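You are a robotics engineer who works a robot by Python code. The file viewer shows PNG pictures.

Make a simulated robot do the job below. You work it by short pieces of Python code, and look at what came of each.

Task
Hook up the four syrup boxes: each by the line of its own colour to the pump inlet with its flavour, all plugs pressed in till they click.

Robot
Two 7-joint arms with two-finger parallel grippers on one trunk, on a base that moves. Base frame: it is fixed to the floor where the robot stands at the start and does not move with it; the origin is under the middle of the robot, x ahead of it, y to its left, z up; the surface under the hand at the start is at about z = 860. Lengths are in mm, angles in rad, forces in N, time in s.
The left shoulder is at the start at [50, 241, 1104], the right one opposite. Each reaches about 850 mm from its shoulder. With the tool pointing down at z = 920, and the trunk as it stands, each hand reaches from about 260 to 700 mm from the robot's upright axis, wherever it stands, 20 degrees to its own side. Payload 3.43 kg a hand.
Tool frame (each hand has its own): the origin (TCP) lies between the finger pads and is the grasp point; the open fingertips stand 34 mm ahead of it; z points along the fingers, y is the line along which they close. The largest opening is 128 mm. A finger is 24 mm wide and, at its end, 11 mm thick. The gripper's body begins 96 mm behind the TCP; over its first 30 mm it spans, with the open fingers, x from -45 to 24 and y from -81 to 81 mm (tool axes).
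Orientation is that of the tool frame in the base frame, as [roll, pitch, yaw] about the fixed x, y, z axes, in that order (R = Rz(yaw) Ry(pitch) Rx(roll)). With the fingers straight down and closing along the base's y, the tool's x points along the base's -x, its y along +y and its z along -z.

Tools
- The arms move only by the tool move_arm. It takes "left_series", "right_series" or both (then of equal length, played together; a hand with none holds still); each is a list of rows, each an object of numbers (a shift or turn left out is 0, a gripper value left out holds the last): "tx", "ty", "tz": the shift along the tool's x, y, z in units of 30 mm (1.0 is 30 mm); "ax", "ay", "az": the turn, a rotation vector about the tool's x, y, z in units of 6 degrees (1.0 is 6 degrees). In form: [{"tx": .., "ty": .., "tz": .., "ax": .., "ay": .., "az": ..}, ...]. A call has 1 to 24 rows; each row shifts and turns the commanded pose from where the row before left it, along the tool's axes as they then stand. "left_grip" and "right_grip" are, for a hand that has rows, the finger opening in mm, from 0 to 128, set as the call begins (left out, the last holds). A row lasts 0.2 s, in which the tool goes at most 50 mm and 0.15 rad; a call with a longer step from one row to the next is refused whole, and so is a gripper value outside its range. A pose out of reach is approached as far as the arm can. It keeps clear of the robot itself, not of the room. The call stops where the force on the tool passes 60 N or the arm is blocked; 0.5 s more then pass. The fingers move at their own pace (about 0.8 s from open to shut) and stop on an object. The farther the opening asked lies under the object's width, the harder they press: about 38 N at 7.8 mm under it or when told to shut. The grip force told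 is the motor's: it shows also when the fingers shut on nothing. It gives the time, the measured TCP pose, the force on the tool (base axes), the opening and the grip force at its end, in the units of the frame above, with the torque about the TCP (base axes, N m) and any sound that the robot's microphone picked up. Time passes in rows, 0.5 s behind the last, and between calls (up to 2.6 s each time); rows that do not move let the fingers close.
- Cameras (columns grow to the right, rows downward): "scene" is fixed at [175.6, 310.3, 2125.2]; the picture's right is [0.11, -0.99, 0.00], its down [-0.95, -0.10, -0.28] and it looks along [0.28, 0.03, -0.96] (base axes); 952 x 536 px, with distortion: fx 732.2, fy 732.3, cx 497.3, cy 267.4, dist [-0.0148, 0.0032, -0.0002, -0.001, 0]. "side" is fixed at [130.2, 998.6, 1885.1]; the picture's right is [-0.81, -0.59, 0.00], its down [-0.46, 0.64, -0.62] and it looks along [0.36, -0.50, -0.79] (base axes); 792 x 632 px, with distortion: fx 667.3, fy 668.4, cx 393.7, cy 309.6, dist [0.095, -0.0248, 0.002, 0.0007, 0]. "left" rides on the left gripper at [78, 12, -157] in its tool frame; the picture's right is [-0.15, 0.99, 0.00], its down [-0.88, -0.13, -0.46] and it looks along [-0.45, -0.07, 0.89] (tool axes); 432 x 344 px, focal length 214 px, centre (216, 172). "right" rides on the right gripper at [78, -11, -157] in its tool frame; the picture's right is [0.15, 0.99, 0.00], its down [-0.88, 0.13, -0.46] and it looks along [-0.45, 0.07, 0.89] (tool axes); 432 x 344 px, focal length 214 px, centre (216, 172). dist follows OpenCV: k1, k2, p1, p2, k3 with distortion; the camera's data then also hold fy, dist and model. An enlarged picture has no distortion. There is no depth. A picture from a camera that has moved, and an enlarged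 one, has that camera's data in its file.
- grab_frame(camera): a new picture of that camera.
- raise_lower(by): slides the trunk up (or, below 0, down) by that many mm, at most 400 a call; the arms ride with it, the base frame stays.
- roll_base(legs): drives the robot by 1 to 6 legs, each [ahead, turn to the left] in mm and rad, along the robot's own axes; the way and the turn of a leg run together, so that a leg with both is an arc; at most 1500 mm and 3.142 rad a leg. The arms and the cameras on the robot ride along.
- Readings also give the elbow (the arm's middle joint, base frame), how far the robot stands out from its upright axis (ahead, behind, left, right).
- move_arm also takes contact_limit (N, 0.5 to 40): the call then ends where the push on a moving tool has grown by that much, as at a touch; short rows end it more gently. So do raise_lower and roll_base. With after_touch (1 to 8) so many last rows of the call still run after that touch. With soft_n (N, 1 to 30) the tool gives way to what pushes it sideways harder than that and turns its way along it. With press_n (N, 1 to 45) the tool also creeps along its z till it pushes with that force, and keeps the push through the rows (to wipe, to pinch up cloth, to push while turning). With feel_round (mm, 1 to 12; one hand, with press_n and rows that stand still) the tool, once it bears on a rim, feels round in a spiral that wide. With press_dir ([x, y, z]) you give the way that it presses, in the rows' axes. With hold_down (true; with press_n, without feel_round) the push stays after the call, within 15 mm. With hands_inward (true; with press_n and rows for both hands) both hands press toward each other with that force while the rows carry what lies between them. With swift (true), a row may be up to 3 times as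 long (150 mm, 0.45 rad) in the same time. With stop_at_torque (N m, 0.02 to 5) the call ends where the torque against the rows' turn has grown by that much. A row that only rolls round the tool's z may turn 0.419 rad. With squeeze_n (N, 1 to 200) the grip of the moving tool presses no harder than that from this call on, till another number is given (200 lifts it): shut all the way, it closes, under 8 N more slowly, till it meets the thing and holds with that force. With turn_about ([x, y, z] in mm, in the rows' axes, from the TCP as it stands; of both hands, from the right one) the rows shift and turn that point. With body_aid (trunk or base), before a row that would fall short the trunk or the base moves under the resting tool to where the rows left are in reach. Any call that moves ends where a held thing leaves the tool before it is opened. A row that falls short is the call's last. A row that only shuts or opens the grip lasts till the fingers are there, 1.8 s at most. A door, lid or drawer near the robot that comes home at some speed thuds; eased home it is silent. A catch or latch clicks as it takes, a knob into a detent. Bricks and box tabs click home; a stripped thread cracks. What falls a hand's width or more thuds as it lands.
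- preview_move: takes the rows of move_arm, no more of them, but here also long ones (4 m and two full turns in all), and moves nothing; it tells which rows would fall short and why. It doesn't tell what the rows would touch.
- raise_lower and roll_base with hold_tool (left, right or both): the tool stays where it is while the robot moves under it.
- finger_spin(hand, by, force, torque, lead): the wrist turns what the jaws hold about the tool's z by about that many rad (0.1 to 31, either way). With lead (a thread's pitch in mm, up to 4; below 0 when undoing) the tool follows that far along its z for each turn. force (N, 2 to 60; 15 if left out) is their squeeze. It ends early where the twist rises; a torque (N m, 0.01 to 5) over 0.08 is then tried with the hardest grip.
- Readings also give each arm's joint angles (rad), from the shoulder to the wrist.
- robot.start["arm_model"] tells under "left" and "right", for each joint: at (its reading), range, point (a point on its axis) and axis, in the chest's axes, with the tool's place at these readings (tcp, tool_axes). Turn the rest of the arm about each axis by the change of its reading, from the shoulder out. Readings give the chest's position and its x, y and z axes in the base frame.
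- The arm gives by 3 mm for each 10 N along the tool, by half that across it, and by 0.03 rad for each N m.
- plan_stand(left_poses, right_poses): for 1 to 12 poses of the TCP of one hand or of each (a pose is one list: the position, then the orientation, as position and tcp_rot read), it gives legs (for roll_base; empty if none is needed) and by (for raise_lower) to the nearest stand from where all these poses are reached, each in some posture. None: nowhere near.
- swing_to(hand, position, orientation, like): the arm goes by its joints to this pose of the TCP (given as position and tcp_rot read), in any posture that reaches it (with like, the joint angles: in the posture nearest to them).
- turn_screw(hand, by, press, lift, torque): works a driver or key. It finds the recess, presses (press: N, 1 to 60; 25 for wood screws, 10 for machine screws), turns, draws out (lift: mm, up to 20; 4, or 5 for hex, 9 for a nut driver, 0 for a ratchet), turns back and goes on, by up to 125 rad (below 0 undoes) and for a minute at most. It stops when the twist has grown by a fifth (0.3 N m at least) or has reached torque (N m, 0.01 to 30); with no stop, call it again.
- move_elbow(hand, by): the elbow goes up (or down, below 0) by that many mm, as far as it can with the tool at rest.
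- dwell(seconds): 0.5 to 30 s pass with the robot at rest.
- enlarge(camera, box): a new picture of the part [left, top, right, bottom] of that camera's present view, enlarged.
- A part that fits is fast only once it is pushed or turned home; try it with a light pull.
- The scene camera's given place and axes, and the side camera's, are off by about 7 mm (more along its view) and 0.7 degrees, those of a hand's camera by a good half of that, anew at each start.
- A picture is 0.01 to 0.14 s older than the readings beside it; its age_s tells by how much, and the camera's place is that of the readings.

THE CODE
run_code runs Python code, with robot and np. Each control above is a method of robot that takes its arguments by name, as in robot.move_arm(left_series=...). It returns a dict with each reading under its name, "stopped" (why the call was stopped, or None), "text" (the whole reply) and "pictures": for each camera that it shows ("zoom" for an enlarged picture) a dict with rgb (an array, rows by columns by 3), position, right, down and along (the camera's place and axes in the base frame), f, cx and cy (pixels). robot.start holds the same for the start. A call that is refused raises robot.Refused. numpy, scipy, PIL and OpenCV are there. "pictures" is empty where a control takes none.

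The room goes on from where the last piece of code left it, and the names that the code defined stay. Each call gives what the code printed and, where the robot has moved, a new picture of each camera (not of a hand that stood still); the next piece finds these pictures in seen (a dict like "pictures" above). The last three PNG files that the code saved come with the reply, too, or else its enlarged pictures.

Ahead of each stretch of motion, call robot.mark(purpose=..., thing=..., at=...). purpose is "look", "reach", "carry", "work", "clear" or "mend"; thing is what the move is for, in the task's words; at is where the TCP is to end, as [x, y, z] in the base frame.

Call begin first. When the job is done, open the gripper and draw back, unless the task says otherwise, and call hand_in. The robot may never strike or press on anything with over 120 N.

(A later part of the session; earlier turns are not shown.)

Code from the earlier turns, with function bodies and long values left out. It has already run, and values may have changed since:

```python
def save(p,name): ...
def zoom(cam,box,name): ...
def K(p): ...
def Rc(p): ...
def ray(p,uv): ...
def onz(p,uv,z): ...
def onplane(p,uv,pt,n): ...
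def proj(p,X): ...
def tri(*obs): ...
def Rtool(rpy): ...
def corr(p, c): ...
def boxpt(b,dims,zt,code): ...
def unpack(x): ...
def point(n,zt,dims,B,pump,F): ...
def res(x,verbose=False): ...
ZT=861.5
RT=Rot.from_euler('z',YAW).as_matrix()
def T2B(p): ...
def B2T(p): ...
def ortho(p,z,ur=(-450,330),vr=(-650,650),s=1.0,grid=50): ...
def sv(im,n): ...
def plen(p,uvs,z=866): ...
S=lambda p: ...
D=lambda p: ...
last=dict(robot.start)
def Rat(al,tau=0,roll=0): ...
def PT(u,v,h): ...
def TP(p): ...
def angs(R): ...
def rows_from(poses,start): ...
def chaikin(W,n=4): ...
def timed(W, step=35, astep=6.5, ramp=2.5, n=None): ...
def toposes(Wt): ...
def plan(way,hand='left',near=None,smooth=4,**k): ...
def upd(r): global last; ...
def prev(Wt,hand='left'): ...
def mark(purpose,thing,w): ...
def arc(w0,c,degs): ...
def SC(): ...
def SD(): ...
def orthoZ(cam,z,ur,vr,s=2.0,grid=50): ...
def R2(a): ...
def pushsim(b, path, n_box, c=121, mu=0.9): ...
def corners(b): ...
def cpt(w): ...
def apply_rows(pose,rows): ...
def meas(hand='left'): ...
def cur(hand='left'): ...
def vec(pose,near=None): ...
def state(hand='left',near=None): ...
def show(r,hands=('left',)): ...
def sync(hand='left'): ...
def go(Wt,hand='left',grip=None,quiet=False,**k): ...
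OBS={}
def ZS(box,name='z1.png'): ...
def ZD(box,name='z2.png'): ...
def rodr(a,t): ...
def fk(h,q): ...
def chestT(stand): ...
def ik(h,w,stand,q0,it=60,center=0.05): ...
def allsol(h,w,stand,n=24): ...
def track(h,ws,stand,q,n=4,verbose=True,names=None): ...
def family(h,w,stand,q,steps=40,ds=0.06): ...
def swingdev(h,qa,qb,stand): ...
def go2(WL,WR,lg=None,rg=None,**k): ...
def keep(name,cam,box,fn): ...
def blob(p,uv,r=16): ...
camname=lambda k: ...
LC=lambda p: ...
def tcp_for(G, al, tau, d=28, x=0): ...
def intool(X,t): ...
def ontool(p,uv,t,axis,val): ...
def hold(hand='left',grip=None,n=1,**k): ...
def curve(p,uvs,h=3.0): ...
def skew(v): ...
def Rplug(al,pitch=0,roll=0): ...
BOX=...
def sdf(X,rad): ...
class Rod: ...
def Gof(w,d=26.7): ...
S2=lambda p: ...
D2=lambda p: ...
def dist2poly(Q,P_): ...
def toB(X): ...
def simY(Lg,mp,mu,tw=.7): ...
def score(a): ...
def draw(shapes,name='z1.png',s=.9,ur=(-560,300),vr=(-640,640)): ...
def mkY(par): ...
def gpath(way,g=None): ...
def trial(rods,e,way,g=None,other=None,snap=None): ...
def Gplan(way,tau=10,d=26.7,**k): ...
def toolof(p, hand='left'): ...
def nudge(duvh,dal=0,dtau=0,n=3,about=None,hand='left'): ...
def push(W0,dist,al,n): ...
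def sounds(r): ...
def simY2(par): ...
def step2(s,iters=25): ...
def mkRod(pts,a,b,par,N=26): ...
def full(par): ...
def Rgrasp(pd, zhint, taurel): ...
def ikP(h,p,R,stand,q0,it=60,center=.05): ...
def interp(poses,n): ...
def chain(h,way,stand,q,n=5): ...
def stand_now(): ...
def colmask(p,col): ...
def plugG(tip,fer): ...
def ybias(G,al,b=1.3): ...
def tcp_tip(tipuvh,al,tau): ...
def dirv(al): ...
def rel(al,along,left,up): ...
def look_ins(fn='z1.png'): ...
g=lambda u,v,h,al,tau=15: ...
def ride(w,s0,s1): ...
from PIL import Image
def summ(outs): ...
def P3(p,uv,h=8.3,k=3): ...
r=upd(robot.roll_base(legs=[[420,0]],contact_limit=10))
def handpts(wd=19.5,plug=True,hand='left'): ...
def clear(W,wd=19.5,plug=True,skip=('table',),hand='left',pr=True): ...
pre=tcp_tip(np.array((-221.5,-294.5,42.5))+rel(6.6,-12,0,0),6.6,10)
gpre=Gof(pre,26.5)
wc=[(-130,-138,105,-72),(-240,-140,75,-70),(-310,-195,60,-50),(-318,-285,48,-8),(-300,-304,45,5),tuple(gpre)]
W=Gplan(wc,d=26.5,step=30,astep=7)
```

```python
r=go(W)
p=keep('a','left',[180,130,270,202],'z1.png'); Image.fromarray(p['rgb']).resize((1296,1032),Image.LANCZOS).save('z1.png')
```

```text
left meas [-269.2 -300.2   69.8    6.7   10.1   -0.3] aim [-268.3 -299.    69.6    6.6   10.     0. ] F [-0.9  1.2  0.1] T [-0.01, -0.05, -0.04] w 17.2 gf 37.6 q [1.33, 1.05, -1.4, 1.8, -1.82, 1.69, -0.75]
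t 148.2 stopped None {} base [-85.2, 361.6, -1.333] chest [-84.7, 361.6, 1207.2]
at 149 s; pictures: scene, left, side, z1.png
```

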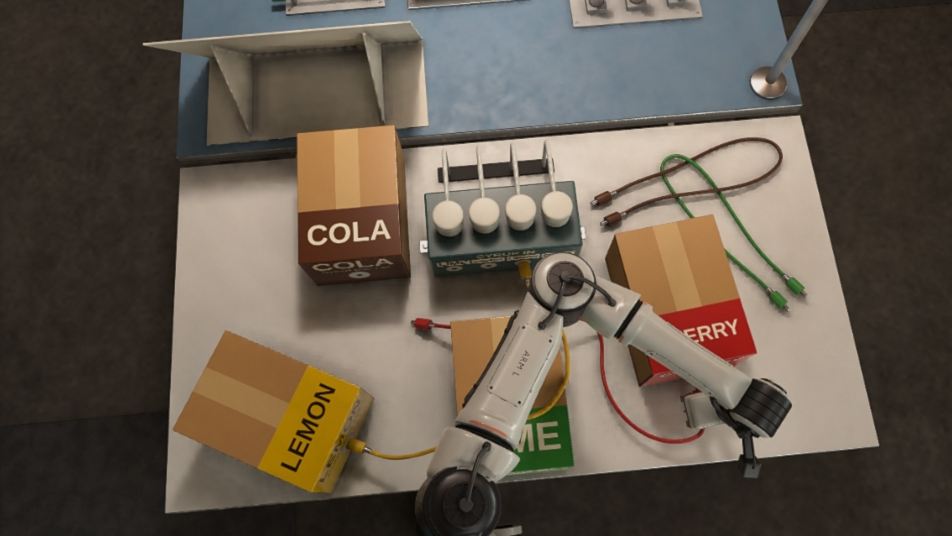

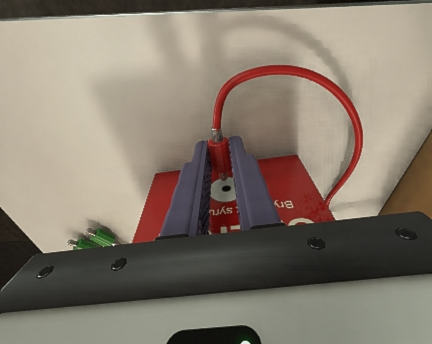

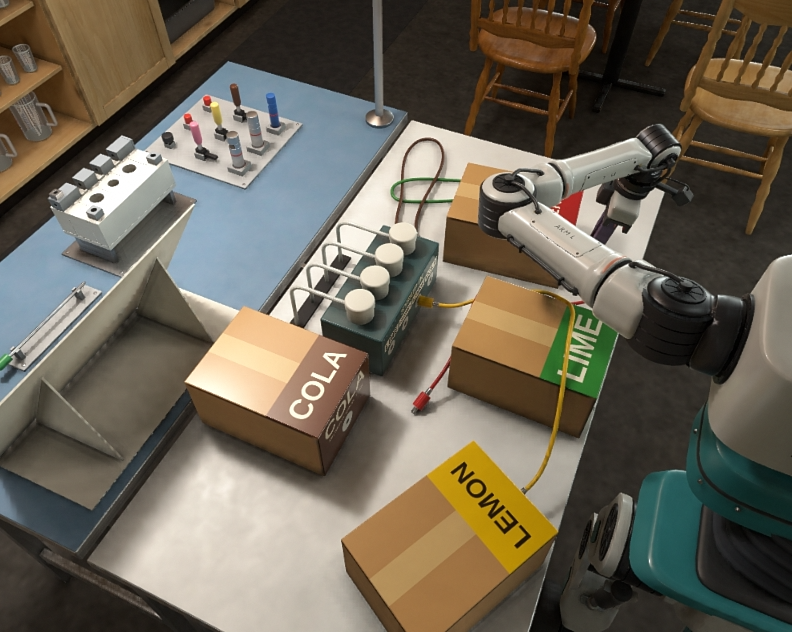

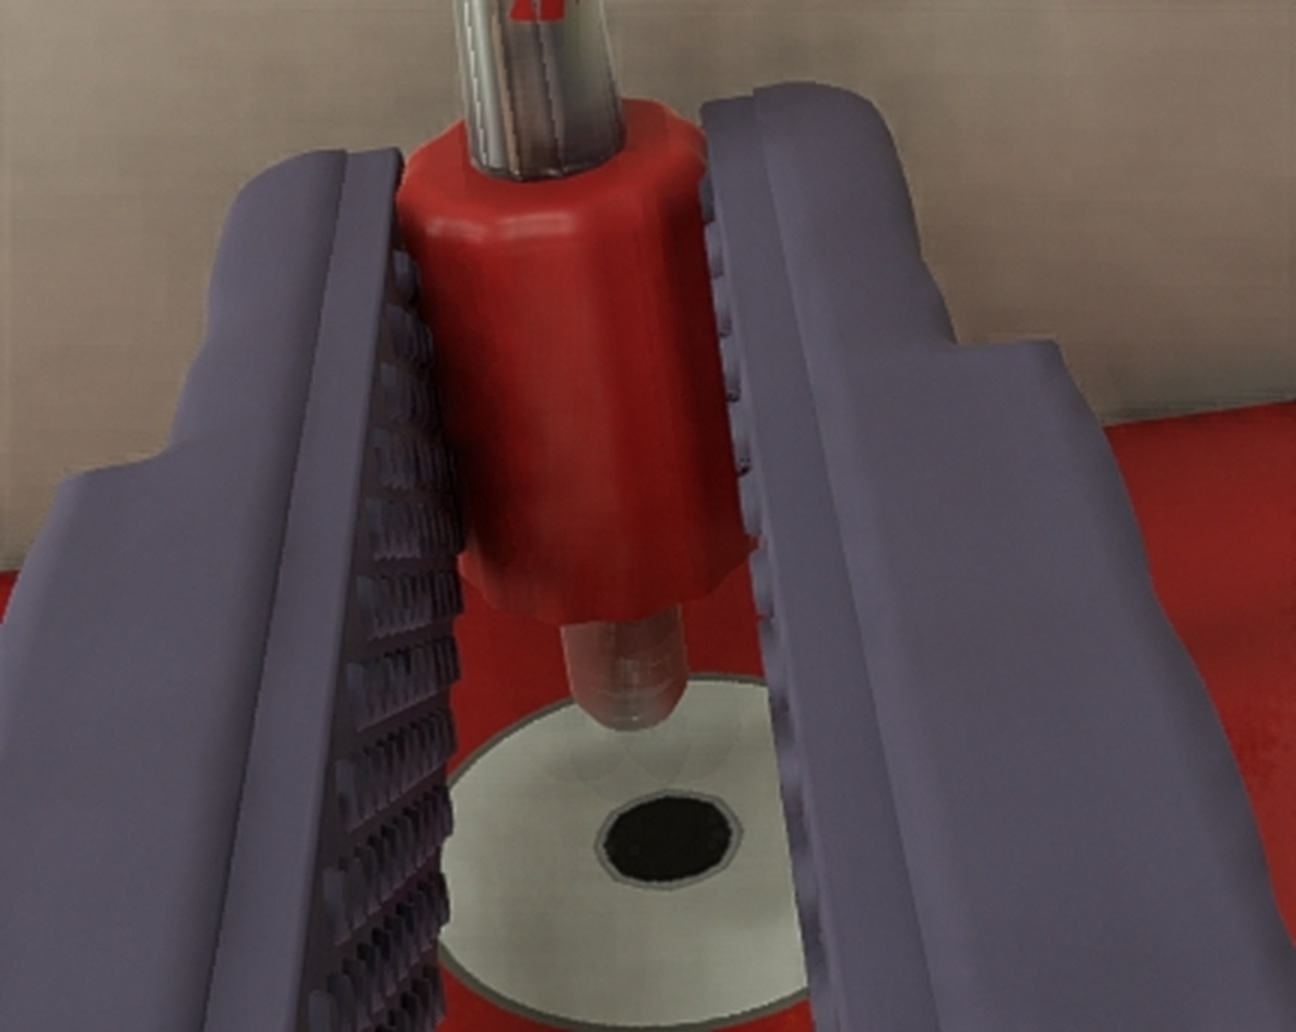

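```python
g=OBS['g']; tg=toolof(g); tipB=onz(LC(g),(229,251),ZT+8.3); PIN=intool(tipB,tg); print('PIN',PIN,np.round(vec(tg),1))
a=OBS['a']; ta=toolof(a); A_=LC(a); print('tool',np.round(vec(ta),1),'pin',TP(ta[0]+ta[1]@PIN),'pin px',proj(A_,ta[0]+ta[1]@PIN)*3+1)
e1=P3(a,(0,575),-1.5); e2=P3(a,(1290,402),-1.5); print('edge',e1,e2)
pf=keep('f','left',[140,130,320,230],'z1.png'); Image.fromarray(pf['rgb']).resize((pf['rgb'].shape[1]*3,pf['rgb'].shape[0]*3),Image.LANCZOS).save('z1.png')
uvh=((668+.5)/3-.5,(839+.5)/3-.5)
for h in(41,42,43,44): print(h,TP(onz(A_,uvh,ZT+h)))
d=e2-e1; print('face yaw',np.degrees(np.arctan2(d[1],d[0]))-90)
print('on face',TP(onplane(A_,uvh,PT(*e1),RT@dirv(np.degrees(np.arctan2(d[1],d[0]))-90))))
```

```text
PIN [-28.9  -1.4  31.4] [146.  500.3  34.2   1.1  10.1   0.1]
tool [-268.2 -301.5   69.3    6.7   10.3   -0.2] pin [-234.2 -299.    43.6] pin px [[629.1 709.8]]
edge [-213.9 -350.4   -1.5] [-226.7 -242.9   -1.5]
41 [-219.7 -296.3   41. ]
42 [-220.6 -296.3   42. ]
43 [-221.5 -296.4   43. ]
44 [-222.4 -296.4   44. ]
face yaw 6.749954534631499
on face [-220.3 -296.3   41.7]
at 149 s; pictures: z1.png
```

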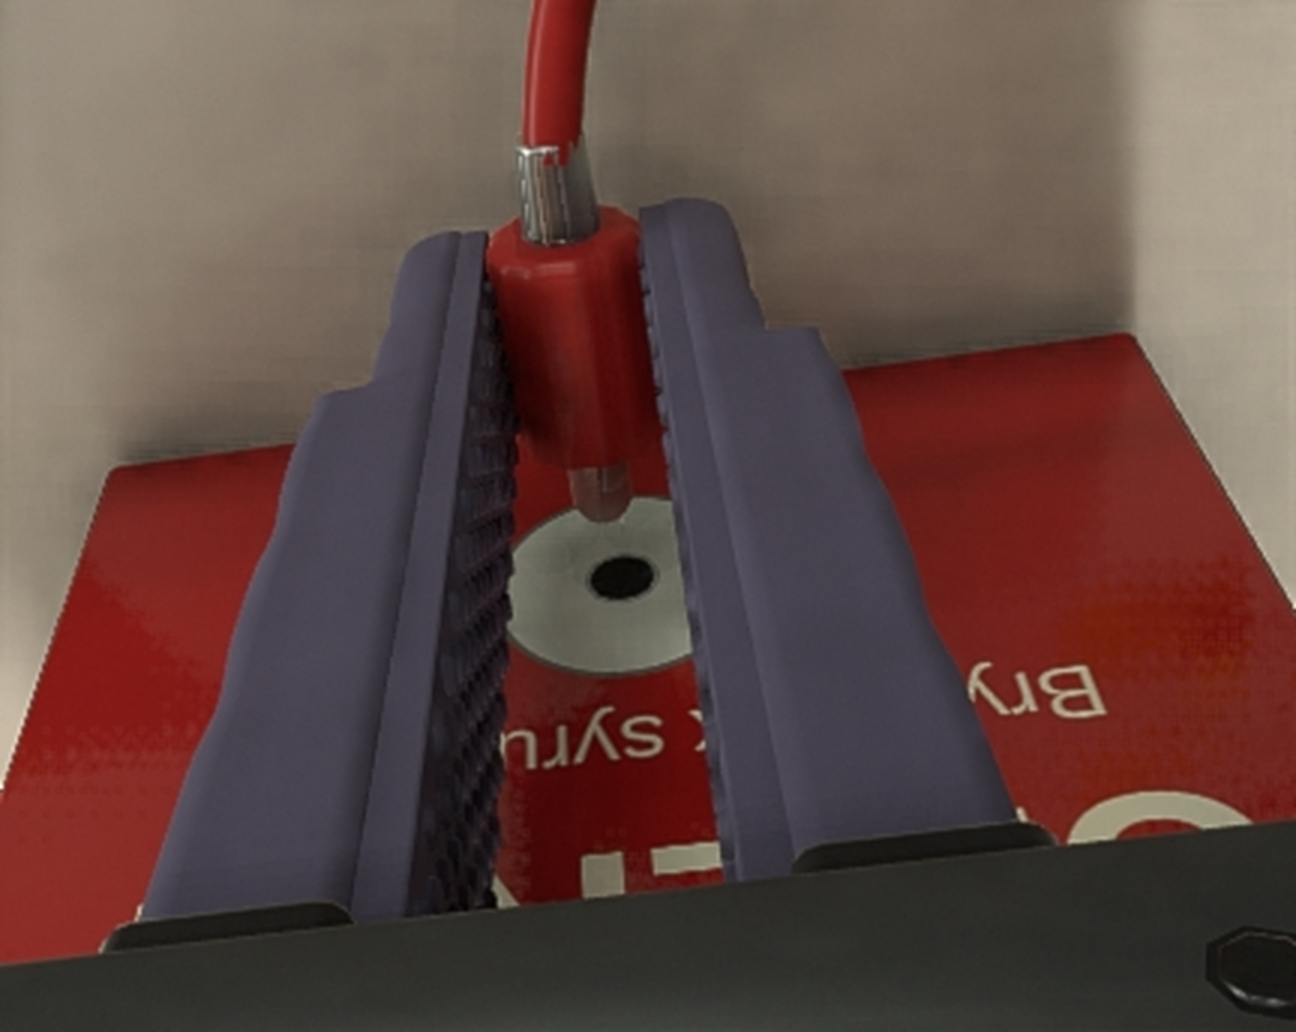

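```python
c1=P3(pf,(106,468),-1.5); c2=P3(pf,(1131,334),-1.5); print(c1,c2,np.linalg.norm(c1-c2),(c1+c2)/2)
mark('work','red plug into the CHERRY box port',tcp_tip((-209,-295,42.4),6.7,10))
W=push(nudge(rel(6.7,9,1.0,-1.2),n=2),15,6.7,5)
r=go(W,contact_limit=9); print(sounds(r))
A2,t2=look_ins(); print(TP(t2[0]+t2[1]@PIN))
```

```text
[-210.8 -381.7   -1.5] [-230.1 -211.7   -1.5] 171.03245068526172 [-220.5 -296.7   -1.5]
left meas [-251.4 -296.6   67.4    6.6   10.1   -0.2] aim [-244.6 -295.2   68.4    6.6   10.     0. ] F [ 1.5 -1.4 -3.6] T [-0.03, 0.02, -0.07] w 17.2 gf 38.1 q [1.32, 1.09, -1.39, 1.8, -1.82, 1.67, -0.8]
t 151.2 stopped stopped in row 7 (left hand): the force on the tool changed by as much as was asked; the commanded pose now lies on the row's line, as far along as the tool got {'stopped in row 7 (left hand)': "the force on the tool changed by as much as was asked; the commanded pose now lies on the row's line, as far along as the tool got"} base [-85.2, 361.6, -1.333] chest [-84.4, 361.3, 1207.1]
[]
[-217.3 -296.    40.1]
at 151 s; pictures: scene, left, side, z1.png
```

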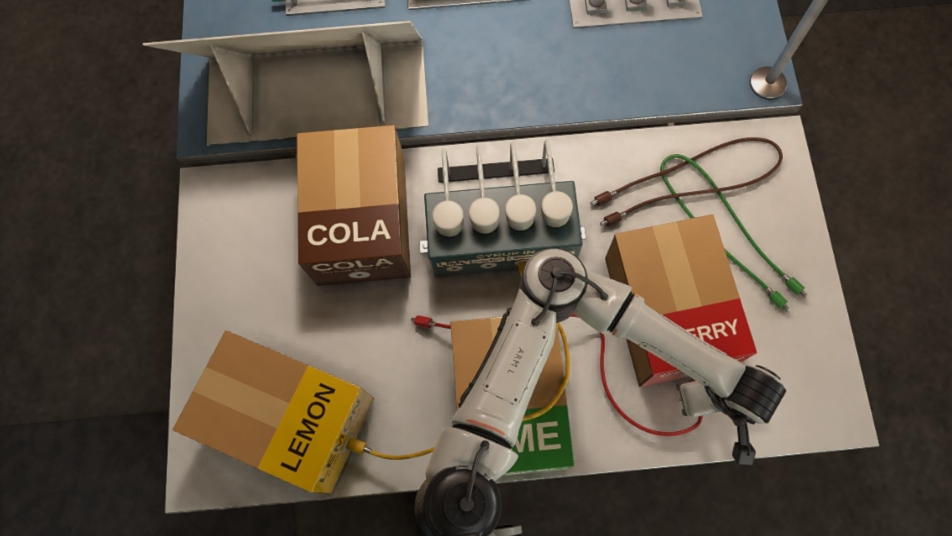

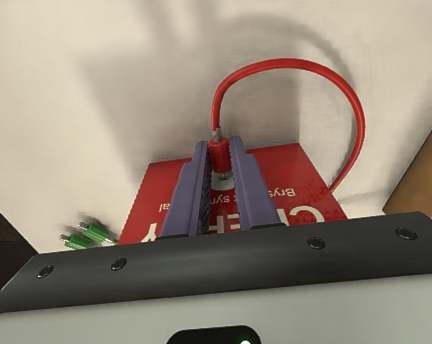

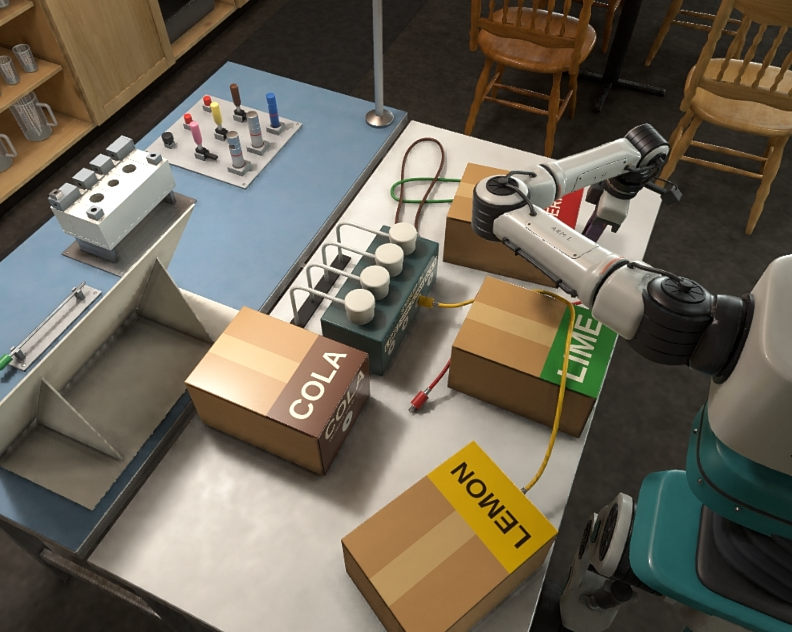

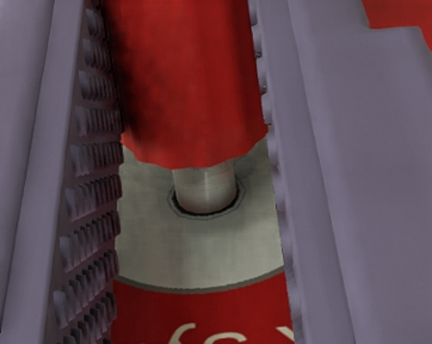

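```python
W=push(nudge(rel(6.7,0.5,-0.7,-1.3),n=1),11,6.7,4)
r=go(W,contact_limit=10); print(sounds(r))
A2,t2=look_ins(); print(TP(t2[0]+t2[1]@PIN))
```

```text
left meas [-245.9 -296.7   67.6    6.3    9.5   -0.4] aim [-239.9 -296.    66.1    6.6   10.1   -0.2] F [-2.7  0.6 -1. ] T [0.03, 0.06, 0.0] w 17.2 gf 38.2 q [1.32, 1.11, -1.39, 1.8, -1.82, 1.66, -0.82]
t 153.2 stopped stopped in row 5 (left hand): the force on the tool changed by as much as was asked; the commanded pose now lies on the row's line, as far along as the tool got {'stopped in row 5 (left hand)': "the force on the tool changed by as much as was asked; the commanded pose now lies on the row's line, as far along as the tool got"} base [-85.1, 361.6, -1.333] chest [-84.9, 361.4, 1207.2]
[]
[-213.2 -294.3   41. ]
at 153 s; pictures: scene, left, side, z1.png
```

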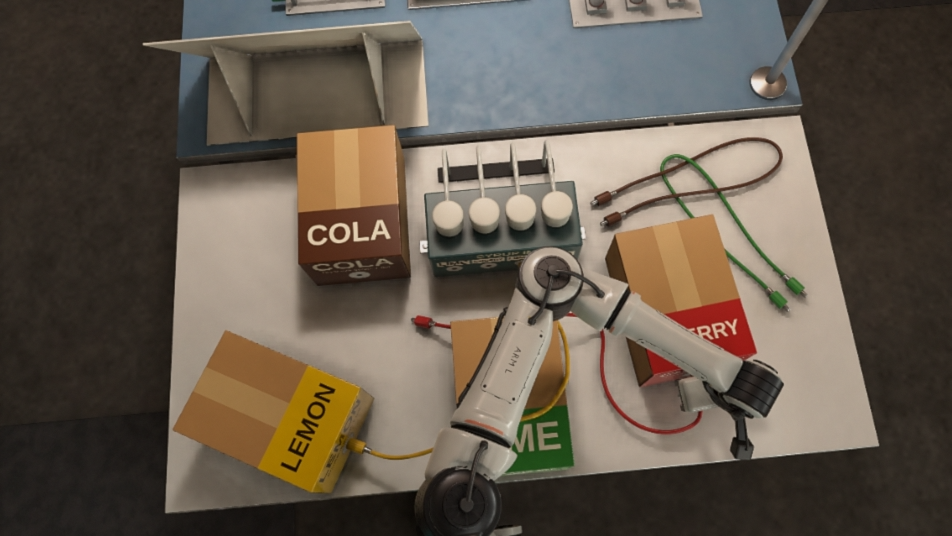

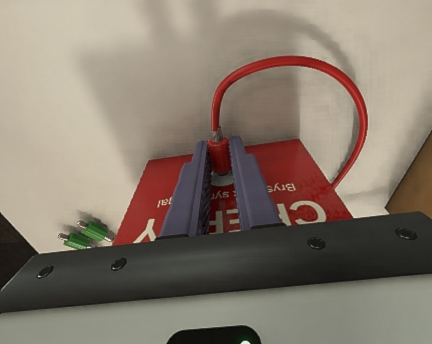

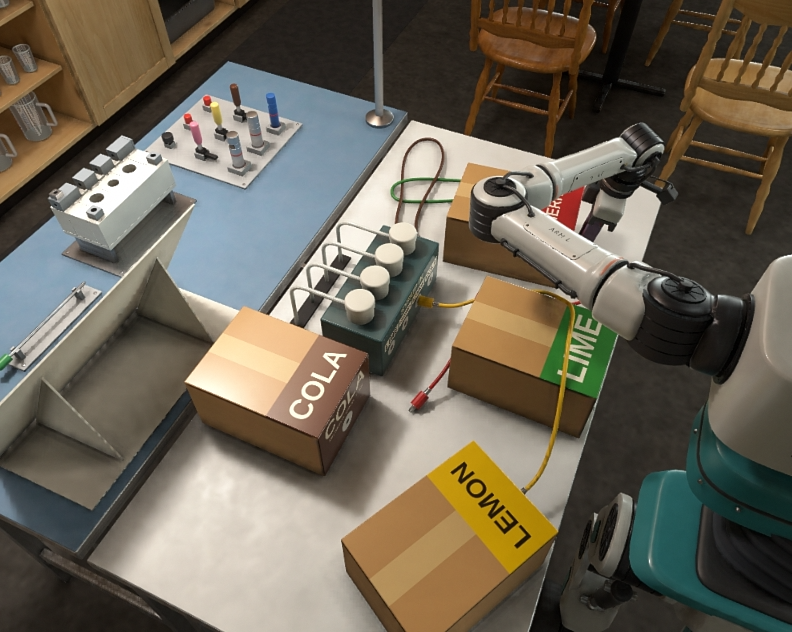

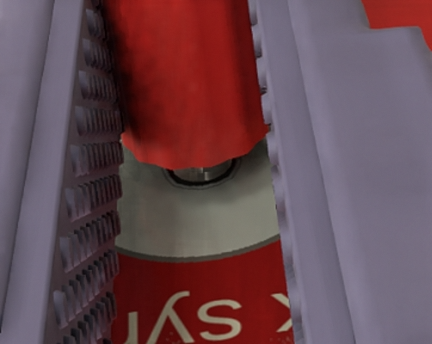

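```python
W=nudge(rel(6.7,14,0,0),n=1)
r=go(W); print(sounds(r))
A2,t2=look_ins(); print(TP(t2[0]+t2[1]@PIN))
```

```text
left meas [-240.9 -294.3   68.1    6.1    8.7    0.1] aim [-232.  -295.1   67.6    6.3    9.5   -0.4] F [-16.5  -0.7   0.8] T [-0.05, 0.46, 0.01] w 17.2 gf 38.3 q [1.31, 1.13, -1.38, 1.78, -1.8, 1.65, -0.85]
t 153.9 stopped None {'heard': 'snap'} base [-85.4, 361.5, -1.333] chest [-85.6, 359.1, 1205.6]
['heard: snap']
[-207.9 -294.5   41.5]
at 154 s; pictures: scene, left, side, z1.png
```

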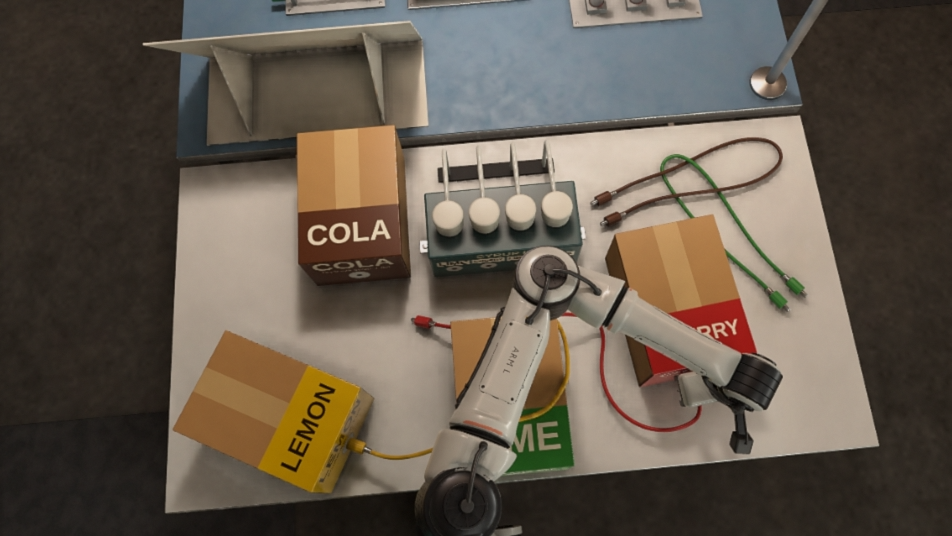

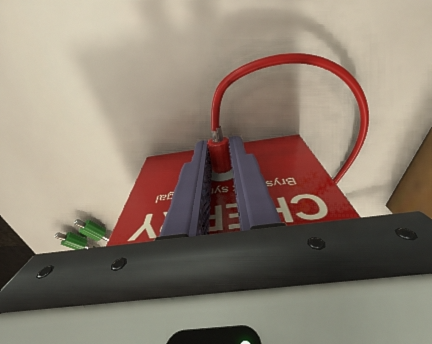

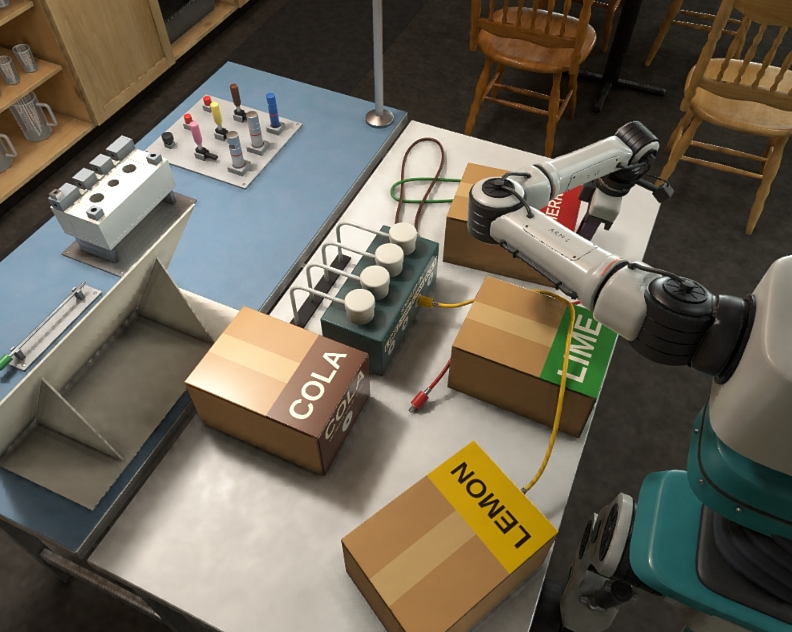

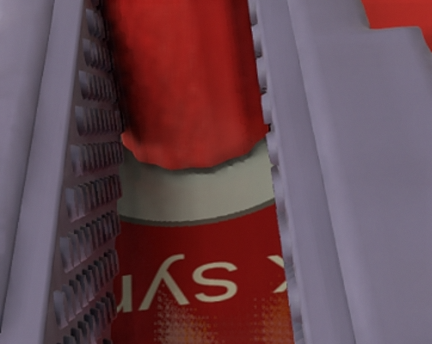

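```python
r=go(nudge(rel(6.7,-12,0,0),n=2)); print(sounds(r))
A2,t2=look_ins('z3.png')
pS=ZS([395,300,455,345],'z1.png'); pD=ZD([395,365,460,425],'z2.png'); print(pS['rgb'].shape,pD['rgb'].shape)
```

```text
left meas [-243.2 -295.9   67.8    6.8   10.    -0.1] aim [-243.9 -296.5   67.6    6.3    9.5   -0.4] F [ 2.4 -0.8  2.3] T [-0.05, 0.06, -0.09] w 17.2 gf 37.8 q [1.32, 1.11, -1.38, 1.78, -1.82, 1.67, -0.82]
t 154.5 stopped None {} base [-85.0, 361.6, -1.333] chest [-84.1, 360.3, 1205.8]
[]
(537, 952, 3) (632, 792, 3)
at 155 s; pictures: scene, side, z3.png, z1.png, z2.png
```

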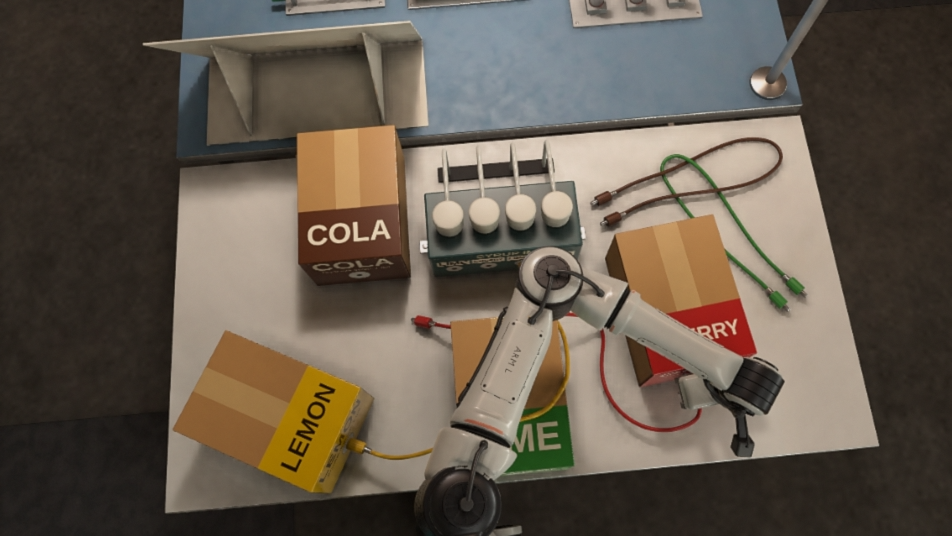

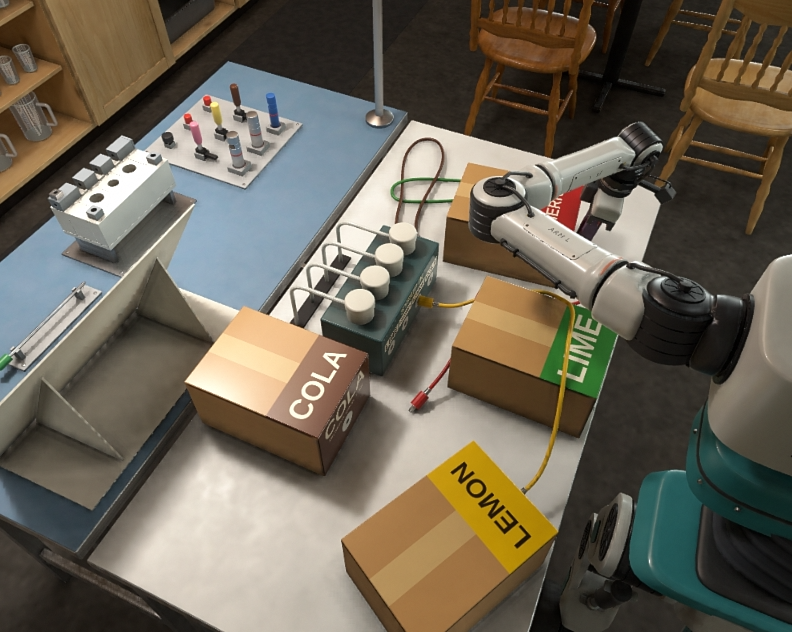

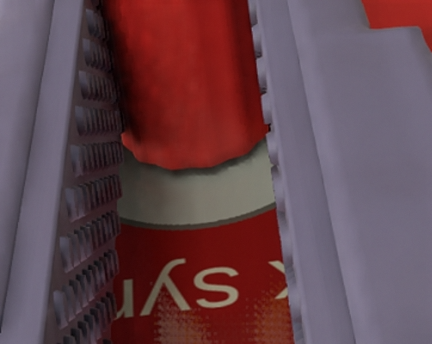

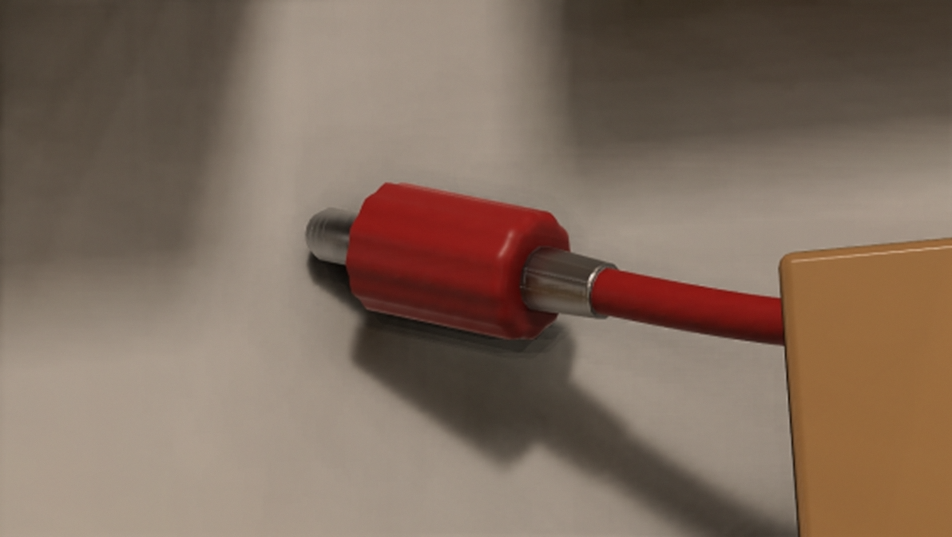

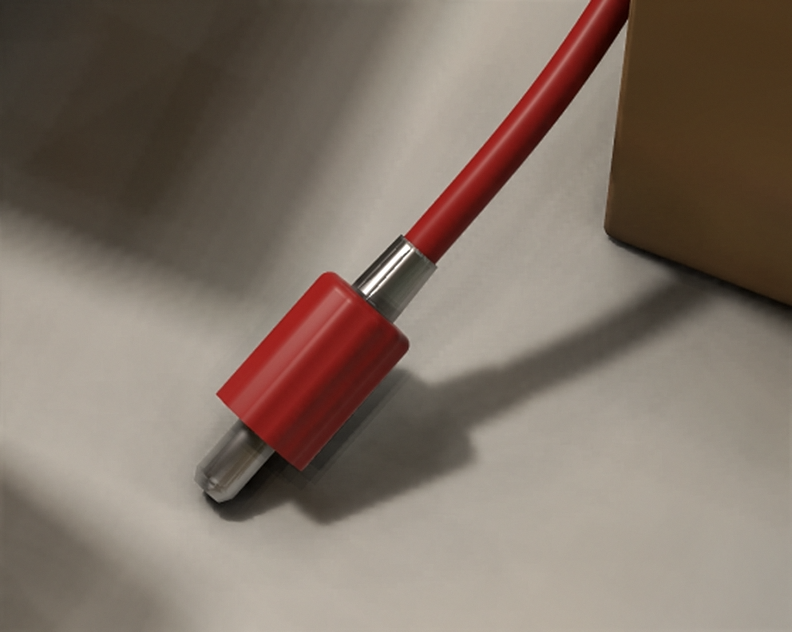

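```python
tipB,e1=tri((pS,(314,232)),(pD,(208,490))); ferB,e2=tri((pS,(602,291)),(pD,(420,249)))
tip,fer=TP(tipB),TP(ferB); print(tip,fer,e1,e2); G,al,pit,L=plugG(tip,fer); print(G,al,pit,L)
q0=np.array(last['left_joint angles']); s0=stand_now()
for tau in (10,0,-10):
    ws=[state(),(-255,-290,200,8,10),(-170,-60,230,40,tau),tcp_for(G+[0,0,170],al,tau,26.5),tcp_for(G,al,tau,26.5),tcp_for((-70,110,60),50,tau,26.5),tcp_tip((-20,28,44),0,tau+20)]
    print('tau',tau); track('left',ws,s0,q0)
```

```text
[-76.8 171.9   3.2] [-95.3 128.3  26.7] [0.0, 0.0] [0.0, 0.0]
[-86.7 148.5  15.8] 67.02767173492643 -26.347707198443846 52.89970560674667
tau 10
 [-243.9 -296.5   67.6    6.3    9.5] [-636.   138.   -88.1 1206. ] [1.49, 1.11, -1.61, 1.79, -1.76, 1.58, -0.81] err 0.0 mg 0.43 elbow [-119.  -49.  331.]
 [-255. -290.  200.    8.   10.] [-636.   138.   -88.1 1206. ] [2.07, 1.06, -1.93, 1.79, -1.44, 1.72, -0.78] err 0.0 mg 0.29 elbow [-128.  -47.  419.]
 [-170.  -60.  230.   40.   10.] [-636.   138.   -88.1 1206. ] [0.85, 2.1, -0.61, 2.29, -1.21, 1.72, -0.56] err 0.0 mg 0.23 elbow [-123.  204.  453.]
 [-88.5 144.2 211.9  67.   10. ] [-636.   138.   -88.1 1206. ] [1.58, 2.57, -1.19, 2.23, -1.47, 2.0, -0.84] err 29.2 mg 0.0 elbow [-217.  352.  349.]
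 [-88.5 144.2  41.9  67.   10. ] [-636.   138.   -88.1 1206. ] [0.61, 2.47, -1.73, 2.26, -1.54, 0.65, -0.67] err 0.0 mg 0.1 elbow [-189.  236.  532.]
 [-73.  106.5  86.1  50.   10. ] [-636.   138.   -88.1 1206. ] [0.63, 2.54, -1.54, 2.26, -1.43, 0.79, -1.0] err 0.0 mg 0.03 elbow [-206.  245.  543.]
 [-60.7  29.4  56.7   0.   30. ] [-636.   138.   -88.1 1206. ] [0.69, 2.28, -1.55, 2.47, -2.41, 0.97, -0.89] err 0.0 mg 0.05 elbow [-150.  223.  489.]
tau 0
 [-243.9 -296.5   67.6    6.3    9.5] [-636.   138.   -88.1 1206. ] [1.49, 1.11, -1.61, 1.79, -1.76, 1.58, -0.81] err 0.0 mg 0.43 elbow [-119.  -49.  331.]
 [-255. -290.  200.    8.   10.] [-636.   138.   -88.1 1206. ] [2.07, 1.06, -1.93, 1.79, -1.44, 1.72, -0.78] err 0.0 mg 0.29 elbow [-128.  -47.  419.]
 [-170.  -60.  230.   40.    0.] [-636.   138.   -88.1 1206. ] [1.08, 2.14, -0.81, 2.25, -1.15, 1.66, -0.67] err 0.0 mg 0.26 elbow [-129.  236.  430.]
 [-86.7 148.5 212.3  67.    0. ] [-636.   138.   -88.1 1206. ] [1.73, 2.57, -1.17, 2.15, -1.43, 2.01, -0.94] err 59.3 mg 0.0 elbow [-217.  350.  312.]
 [-86.7 148.5  42.3  67.    0. ] [-636.   138.   -88.1 1206. ] [0.53, 2.5, -1.83, 2.18, -1.05, 0.43, -1.22] err 0.0 mg 0.06 elbow [-197.  228.  546.]
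 [-70.  110.   86.5  50.    0. ] [-636.   138.   -88.1 1206. ] [0.37, 2.56, -1.61, 2.15, -0.76, 0.52, -1.65] err 0.0 mg 0.0 elbow [-210.  194.  575.]
 [-57.9  29.4  63.6   0.   20. ] [-636.   138.   -88.1 1206. ] [-0.44, 2.57, -1.18, 2.36, -0.47, -0.23, -2.32] err 21.2 mg 0.0 elbow [-205.  -11.  568.]
tau -10
 [-243.9 -296.5   67.6    6.3    9.5] [-636.   138.   -88.1 1206. ] [1.49, 1.11, -1.61, 1.79, -1.76, 1.58, -0.81] err 0.0 mg 0.43 elbow [-119.  -49.  331.]
 [-255. -290.  200.    8.   10.] [-636.   138.   -88.1 1206. ] [2.07, 1.06, -1.93, 1.79, -1.44, 1.72, -0.78] err 0.0 mg 0.29 elbow [-128.  -47.  419.]
 [-170.  -60.  230.   40.  -10.] [-636.   138.   -88.1 1206. ] [1.29, 2.19, -0.98, 2.21, -1.1, 1.63, -0.79] err 0.0 mg 0.3 elbow [-136.  261.  402.]
 [-84.9 152.7 211.9  67.  -10. ] [-636.   138.   -88.1 1206. ] [1.83, 2.57, -1.16, 2.06, -1.36, 2.01, -1.03] err 83.6 mg 0.0 elbow [-217.  346.  288.]
 [-84.9 152.7  41.9  67.  -10. ] [-636.   138.   -88.1 1206. ] [0.64, 2.53, -1.95, 2.07, -0.6, 0.49, -1.76] err 0.0 mg 0.03 elbow [-205.  255.  534.]
 [-67.  113.5  86.1  50.  -10. ] [-636.   138.   -88.1 1206. ] [0.36, 2.52, -1.72, 2.03, -0.28, 0.61, -2.17] err 0.0 mg 0.04 elbow [-201.  191.  569.]
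 [-53.9  29.4  69.9   0.   10. ] [-636.   138.   -88.1 1206. ] [0.21, 2.45, -1.33, 2.21, -1.32, 0.4, -1.74] err 0.0 mg 0.12 elbow [-181.  145.  566.]
at 155 s; pictures: none, as the robot has not moved
```

```python
GR2,alR2,pitR2=G,al,pit
def backed(s,d): return (s[0]+d*np.cos(np.radians(s[2])),s[1]+d*np.sin(np.radians(s[2])),s[2],s[3])
for d in(-150,-220,-300):
    s1=backed(s0,d); wl=np.array((-255,-285,215,10,10,0.)); wr=ride(wl,s0,s1); tau=10+pit
    ws=[state(),wl,wr,(-130,90,215,50,-5),tcp_for(G+[0,0,60],al,tau,25),tcp_for(G,al,tau,25),tcp_for((-70,110,60),40,0,26.5),tcp_tip((-20,28,44),0,10)]
    print('d',d); track('left',ws,[s0,s0]+[s1]*6,q0)
```

```text
d -150
 [-243.9 -296.5   67.6    6.3    9.5] [-636.   138.   -88.1 1206. ] [1.49, 1.11, -1.61, 1.79, -1.76, 1.58, -0.81] err 0.0 mg 0.43 elbow [-119.  -49.  331.]
 [-255. -285.  215.   10.   10.] [-636.   138.   -88.1 1206. ] [2.13, 1.05, -1.96, 1.79, -1.41, 1.75, -0.75] err 0.0 mg 0.26 elbow [-128.  -43.  428.]
 [-260.  -135.1  215.    10.    10. ] [-641.   287.9  -88.1 1206. ] [2.15, 1.05, -1.99, 1.79, -1.4, 1.73, -0.76] err 0.0 mg 0.27 elbow [-134.  108.  431.]
 [-130.   90.  215.   50.   -5.] [-641.   287.9  -88.1 1206. ] [1.21, 2.18, -1.01, 2.13, -1.21, 1.61, -0.7] err 0.0 mg 0.39 elbow [-139.  403.  411.]
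 [-84.  154.9  99.8  67.  -16.3] [-641.   287.9  -88.1 1206. ] [1.29, 2.46, -1.59, 2.09, -1.24, 1.1, -0.91] err 0.0 mg 0.11 elbow [-194.  471.  408.]
 [-84.  154.9  39.8  67.  -16.3] [-641.   287.9  -88.1 1206. ] [0.96, 2.34, -1.71, 2.05, -1.1, 0.7, -1.04] err 0.0 mg 0.22 elbow [-168.  421.  457.]
 [-70.  110.   86.5  40.    0. ] [-641.   287.9  -88.1 1206. ] [0.83, 2.18, -1.29, 2.03, -1.34, 1.09, -1.05] err 0.0 mg 0.39 elbow [-137.  370.  457.]
 [-53.9  29.4  69.9   0.   10. ] [-641.   287.9  -88.1 1206. ] [0.7, 1.92, -1.08, 1.95, -1.63, 1.18, -1.45] err 0.0 mg 0.56 elbow [-103.  306.  419.]
d -220
 [-243.9 -296.5   67.6    6.3    9.5] [-636.   138.   -88.1 1206. ] [1.49, 1.11, -1.61, 1.79, -1.76, 1.58, -0.81] err 0.0 mg 0.43 elbow [-119.  -49.  331.]
 [-255. -285.  215.   10.   10.] [-636.   138.   -88.1 1206. ] [2.13, 1.05, -1.96, 1.79, -1.41, 1.75, -0.75] err 0.0 mg 0.26 elbow [-128.  -43.  428.]
 [-262.3  -65.1  215.    10.    10. ] [-643.3  357.9  -88.1 1206. ] [2.15, 1.05, -1.99, 1.79, -1.4, 1.73, -0.76] err 0.0 mg 0.27 elbow [-136.  178.  431.]
 [-130.   90.  215.   50.   -5.] [-643.3  357.9  -88.1 1206. ] [1.5, 1.84, -1.16, 1.98, -1.36, 1.8, -0.56] err 0.0 mg 0.21 elbow [-100.  391.  358.]
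 [-84.  154.9  99.8  67.  -16.3] [-643.3  357.9  -88.1 1206. ] [1.29, 2.24, -1.53, 2.02, -1.3, 1.12, -0.72] err 0.0 mg 0.33 elbow [-151.  494.  394.]
 [-84.  154.9  39.8  67.  -16.3] [-643.3  357.9  -88.1 1206. ] [1.12, 2.17, -1.65, 1.99, -1.29, 0.84, -0.76] err 0.0 mg 0.4 elbow [-138.  467.  411.]
 [-70.  110.   86.5  40.    0. ] [-643.3  357.9  -88.1 1206. ] [0.92, 1.94, -1.2, 1.89, -1.43, 1.28, -0.93] err 0.0 mg 0.62 elbow [-107.  396.  407.]
 [-53.9  29.4  69.9   0.   10. ] [-643.3  357.9  -88.1 1206. ] [0.8, 1.65, -0.98, 1.75, -1.72, 1.4, -1.46] err 0.0 mg 0.61 elbow [-90. 325. 359.]
d -300
 [-243.9 -296.5   67.6    6.3    9.5] [-636.   138.   -88.1 1206. ] [1.49, 1.11, -1.61, 1.79, -1.76, 1.58, -0.81] err 0.0 mg 0.43 elbow [-119.  -49.  331.]
 [-255. -285.  215.   10.   10.] [-636.   138.   -88.1 1206. ] [2.13, 1.05, -1.96, 1.79, -1.41, 1.75, -0.75] err 0.0 mg 0.26 elbow [-128.  -43.  428.]
 [-264.9   14.8  215.    10.    10. ] [-645.9  437.8  -88.1 1206. ] [2.15, 1.05, -1.99, 1.79, -1.4, 1.73, -0.76] err 0.0 mg 0.27 elbow [-139.  258.  431.]
 [-130.   90.  215.   50.   -5.] [-645.9  437.8  -88.1 1206. ] [1.97, 1.57, -1.63, 1.75, -1.46, 1.83, -0.53] err 0.0 mg 0.18 elbow [-93. 388. 351.]
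 [-84.  154.9  99.8  67.  -16.3] [-645.9  437.8  -88.1 1206. ] [1.5, 1.98, -1.59, 1.89, -1.42, 1.24, -0.55] err 0.0 mg 0.59 elbow [-115.  510.  352.]
 [-84.  154.9  39.8  67.  -16.3] [-645.9  437.8  -88.1 1206. ] [1.26, 1.93, -1.62, 1.86, -1.39, 0.97, -0.59] err 0.0 mg 0.63 elbow [-109.  493.  372.]
 [-70.  110.   86.5  40.    0. ] [-645.9  437.8  -88.1 1206. ] [1.17, 1.65, -1.26, 1.67, -1.55, 1.47, -0.88] err 0.0 mg 0.54 elbow [-93. 408. 352.]
 [-53.9  29.4  69.9   0.   10. ] [-645.9  437.8  -88.1 1206. ] [1.27, 1.38, -1.35, 1.46, -1.79, 1.51, -1.51] err 0.0 mg 0.5 elbow [-100.  329.  326.]
at 155 s; pictures: none, as the robot has not moved
```

```python
wl=np.array((-255,-285,222,12,8,0.))
mark('clear','red plug in the CHERRY box',wl)
r=hold(grip=33)
w=state(); W=plan([w+[-6,0,70,0,0,0],wl],step=40); print(len(W),prev(W)); clear(W,33,False)
r=go(W)
tauR=-6
wg=tcp_for(GR2,alR2,tauR,25); clear([wg,wg],32,False)
mark('reach','other plug of the red line',wg)
r=upd(robot.roll_base(legs=[[-190,0]])); sync('left'); sync('right'); show(r,('left',)); print(stand_now())
```

```text
left meas [-243.5 -296.    68.6    6.7   10.1   -0.1] aim [-243.9 -296.5   67.6    6.3    9.5   -0.4] F [ 0.6  0.1 -0.6] T [-0.01, -0.01, 0.01] w 33.4 gf 0.0 q [1.32, 1.11, -1.38, 1.79, -1.82, 1.67, -0.82]
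t 155.3 stopped None {'left_mean force': [1.87, 0.34, 0.69], 'right_mean force': [-0.01, -0.33, 0.2]} base [-85.3, 361.6, -1.333] chest [-84.6, 360.1, 1205.7]
7 every row is in reach
{'cherry': (7, 0.0, (-11, 27, 34))}
left meas [-258.1 -284.8  222.1   12.5    8.6   -0. ] aim [-255. -285.  222.   12.    8.    0.] F [ 0.4  0.2 -0.5] T [-0.01, -0.04, 0.0] w 33.4 gf 0.0 q [1.76, 1.09, -1.45, 1.78, -1.53, 1.94, -0.7]
t 157.2 stopped None {} base [-85.3, 361.6, -1.333] chest [-84.5, 360.2, 1206.1]
{'pump': (34, 1.0, (-10, -81, -96)), 'cola': (3, 0.0, (-45, -81, -96))}
left meas [-263.   -94.9  221.7   12.4    8.6    0.1] aim [-263.   -94.9  221.7   12.4    8.6    0.1] F [ 0.5  0.7 -0.4] T [0.0, 0.01, -0.01] w 33.4 gf 0.1 q [1.75, 1.08, -1.45, 1.77, -1.52, 1.95, -0.7]
t 159.0 stopped None {} base [-128.5, 546.0, -1.334] chest [-127.8, 545.8, 1205.0]
(-642, 328, np.float64(-88.1), 1205)
at 159 s; pictures: scene, right, left, side
```

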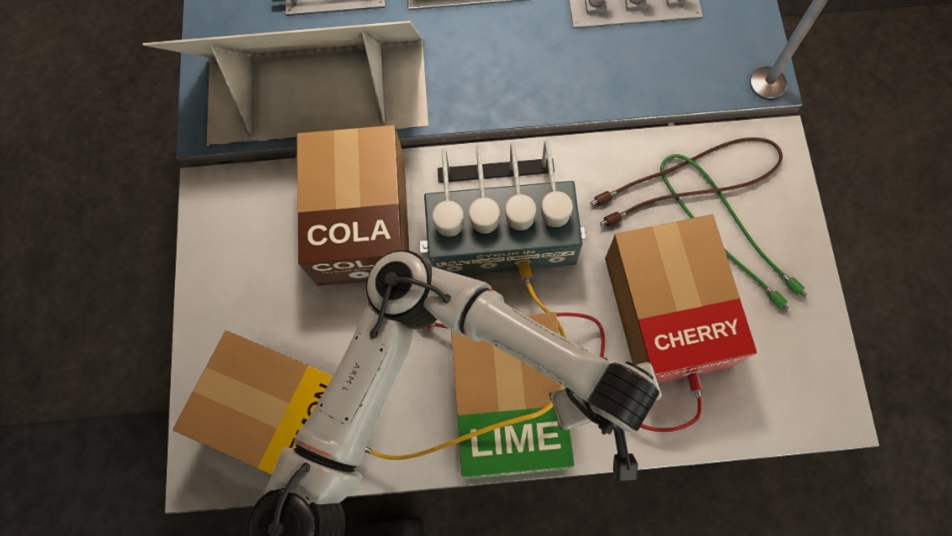

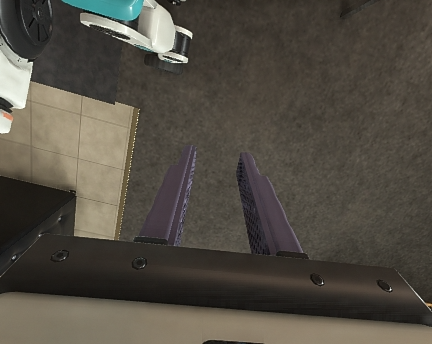

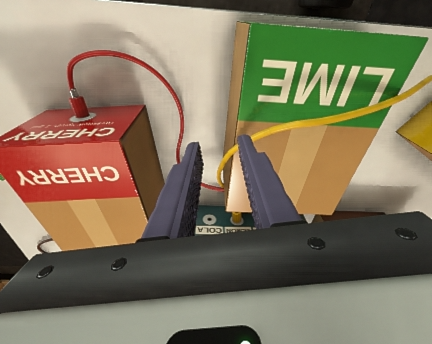

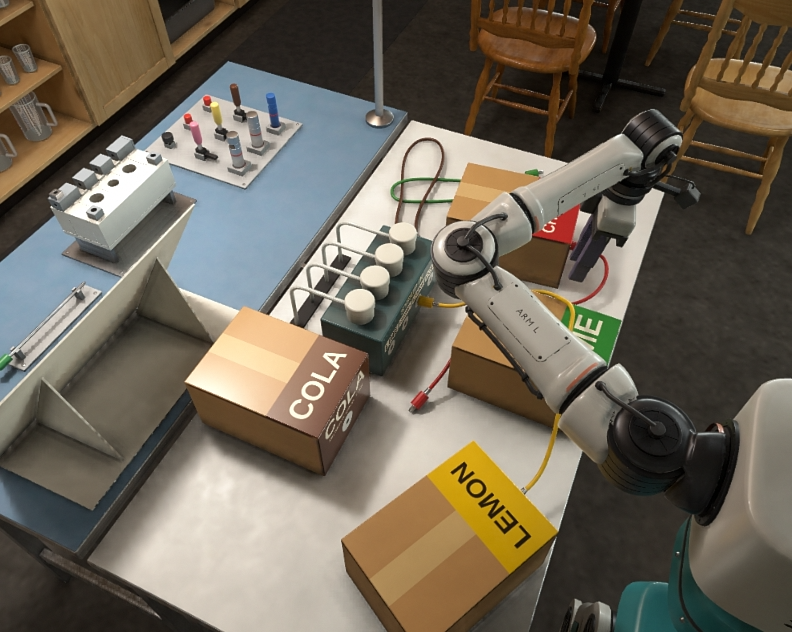

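```python
tauR=-2
wg=tcp_for(GR2,alR2,tauR,26); clear([wg,wg],32,False)
clear([tcp_for((-32,28,44),0,24,26)]*2,19.5,False)
wpre=wg+[0,0,42,0,0,0]
W=plan([(-110,130,215,60,0),wpre],step=40); print(len(W),prev(W)); clear(W,33,False)
r=go(W)
p=keep('g2','left',[175,95,265,167],'z1.png'); Image.fromarray(p['rgb']).resize((1296,1032),Image.LANCZOS).save('z1.png')
```

```text
{'pump': (36, 1.0, (-10, -81, -96)), 'cola': (10, 0.0, (-45, -81, -96)), 'lime': (39, 1.0, (24, 0, -96))}
{'pump': (33, 1.0, (-11, 9, 34)), 'lime': (20, 0.0, (105, -13, -135)), 'y1': (32, 0.0, (-11, -20, 34)), 'y2': (32, 0.0, (16, -31, -40))}
13 every row is in reach
{'lime': (22, 8.25, (11, -16, 34))}
left meas [-85.9 150.6  83.1  67.4  -1.9   0. ] aim [-86.4 149.3  83.8  67.   -2.    0. ] F [ 0.2 -1.   0.2] T [-0.01, 0.0, 0.01] w 33.4 gf 0.1 q [1.52, 2.17, -1.62, 2.08, -1.57, 1.45, -0.52]
t 162.0 stopped None {} base [-128.7, 546.5, -1.334] chest [-129.6, 546.0, 1203.1]
at 162 s; pictures: scene, left, side, z1.png
```

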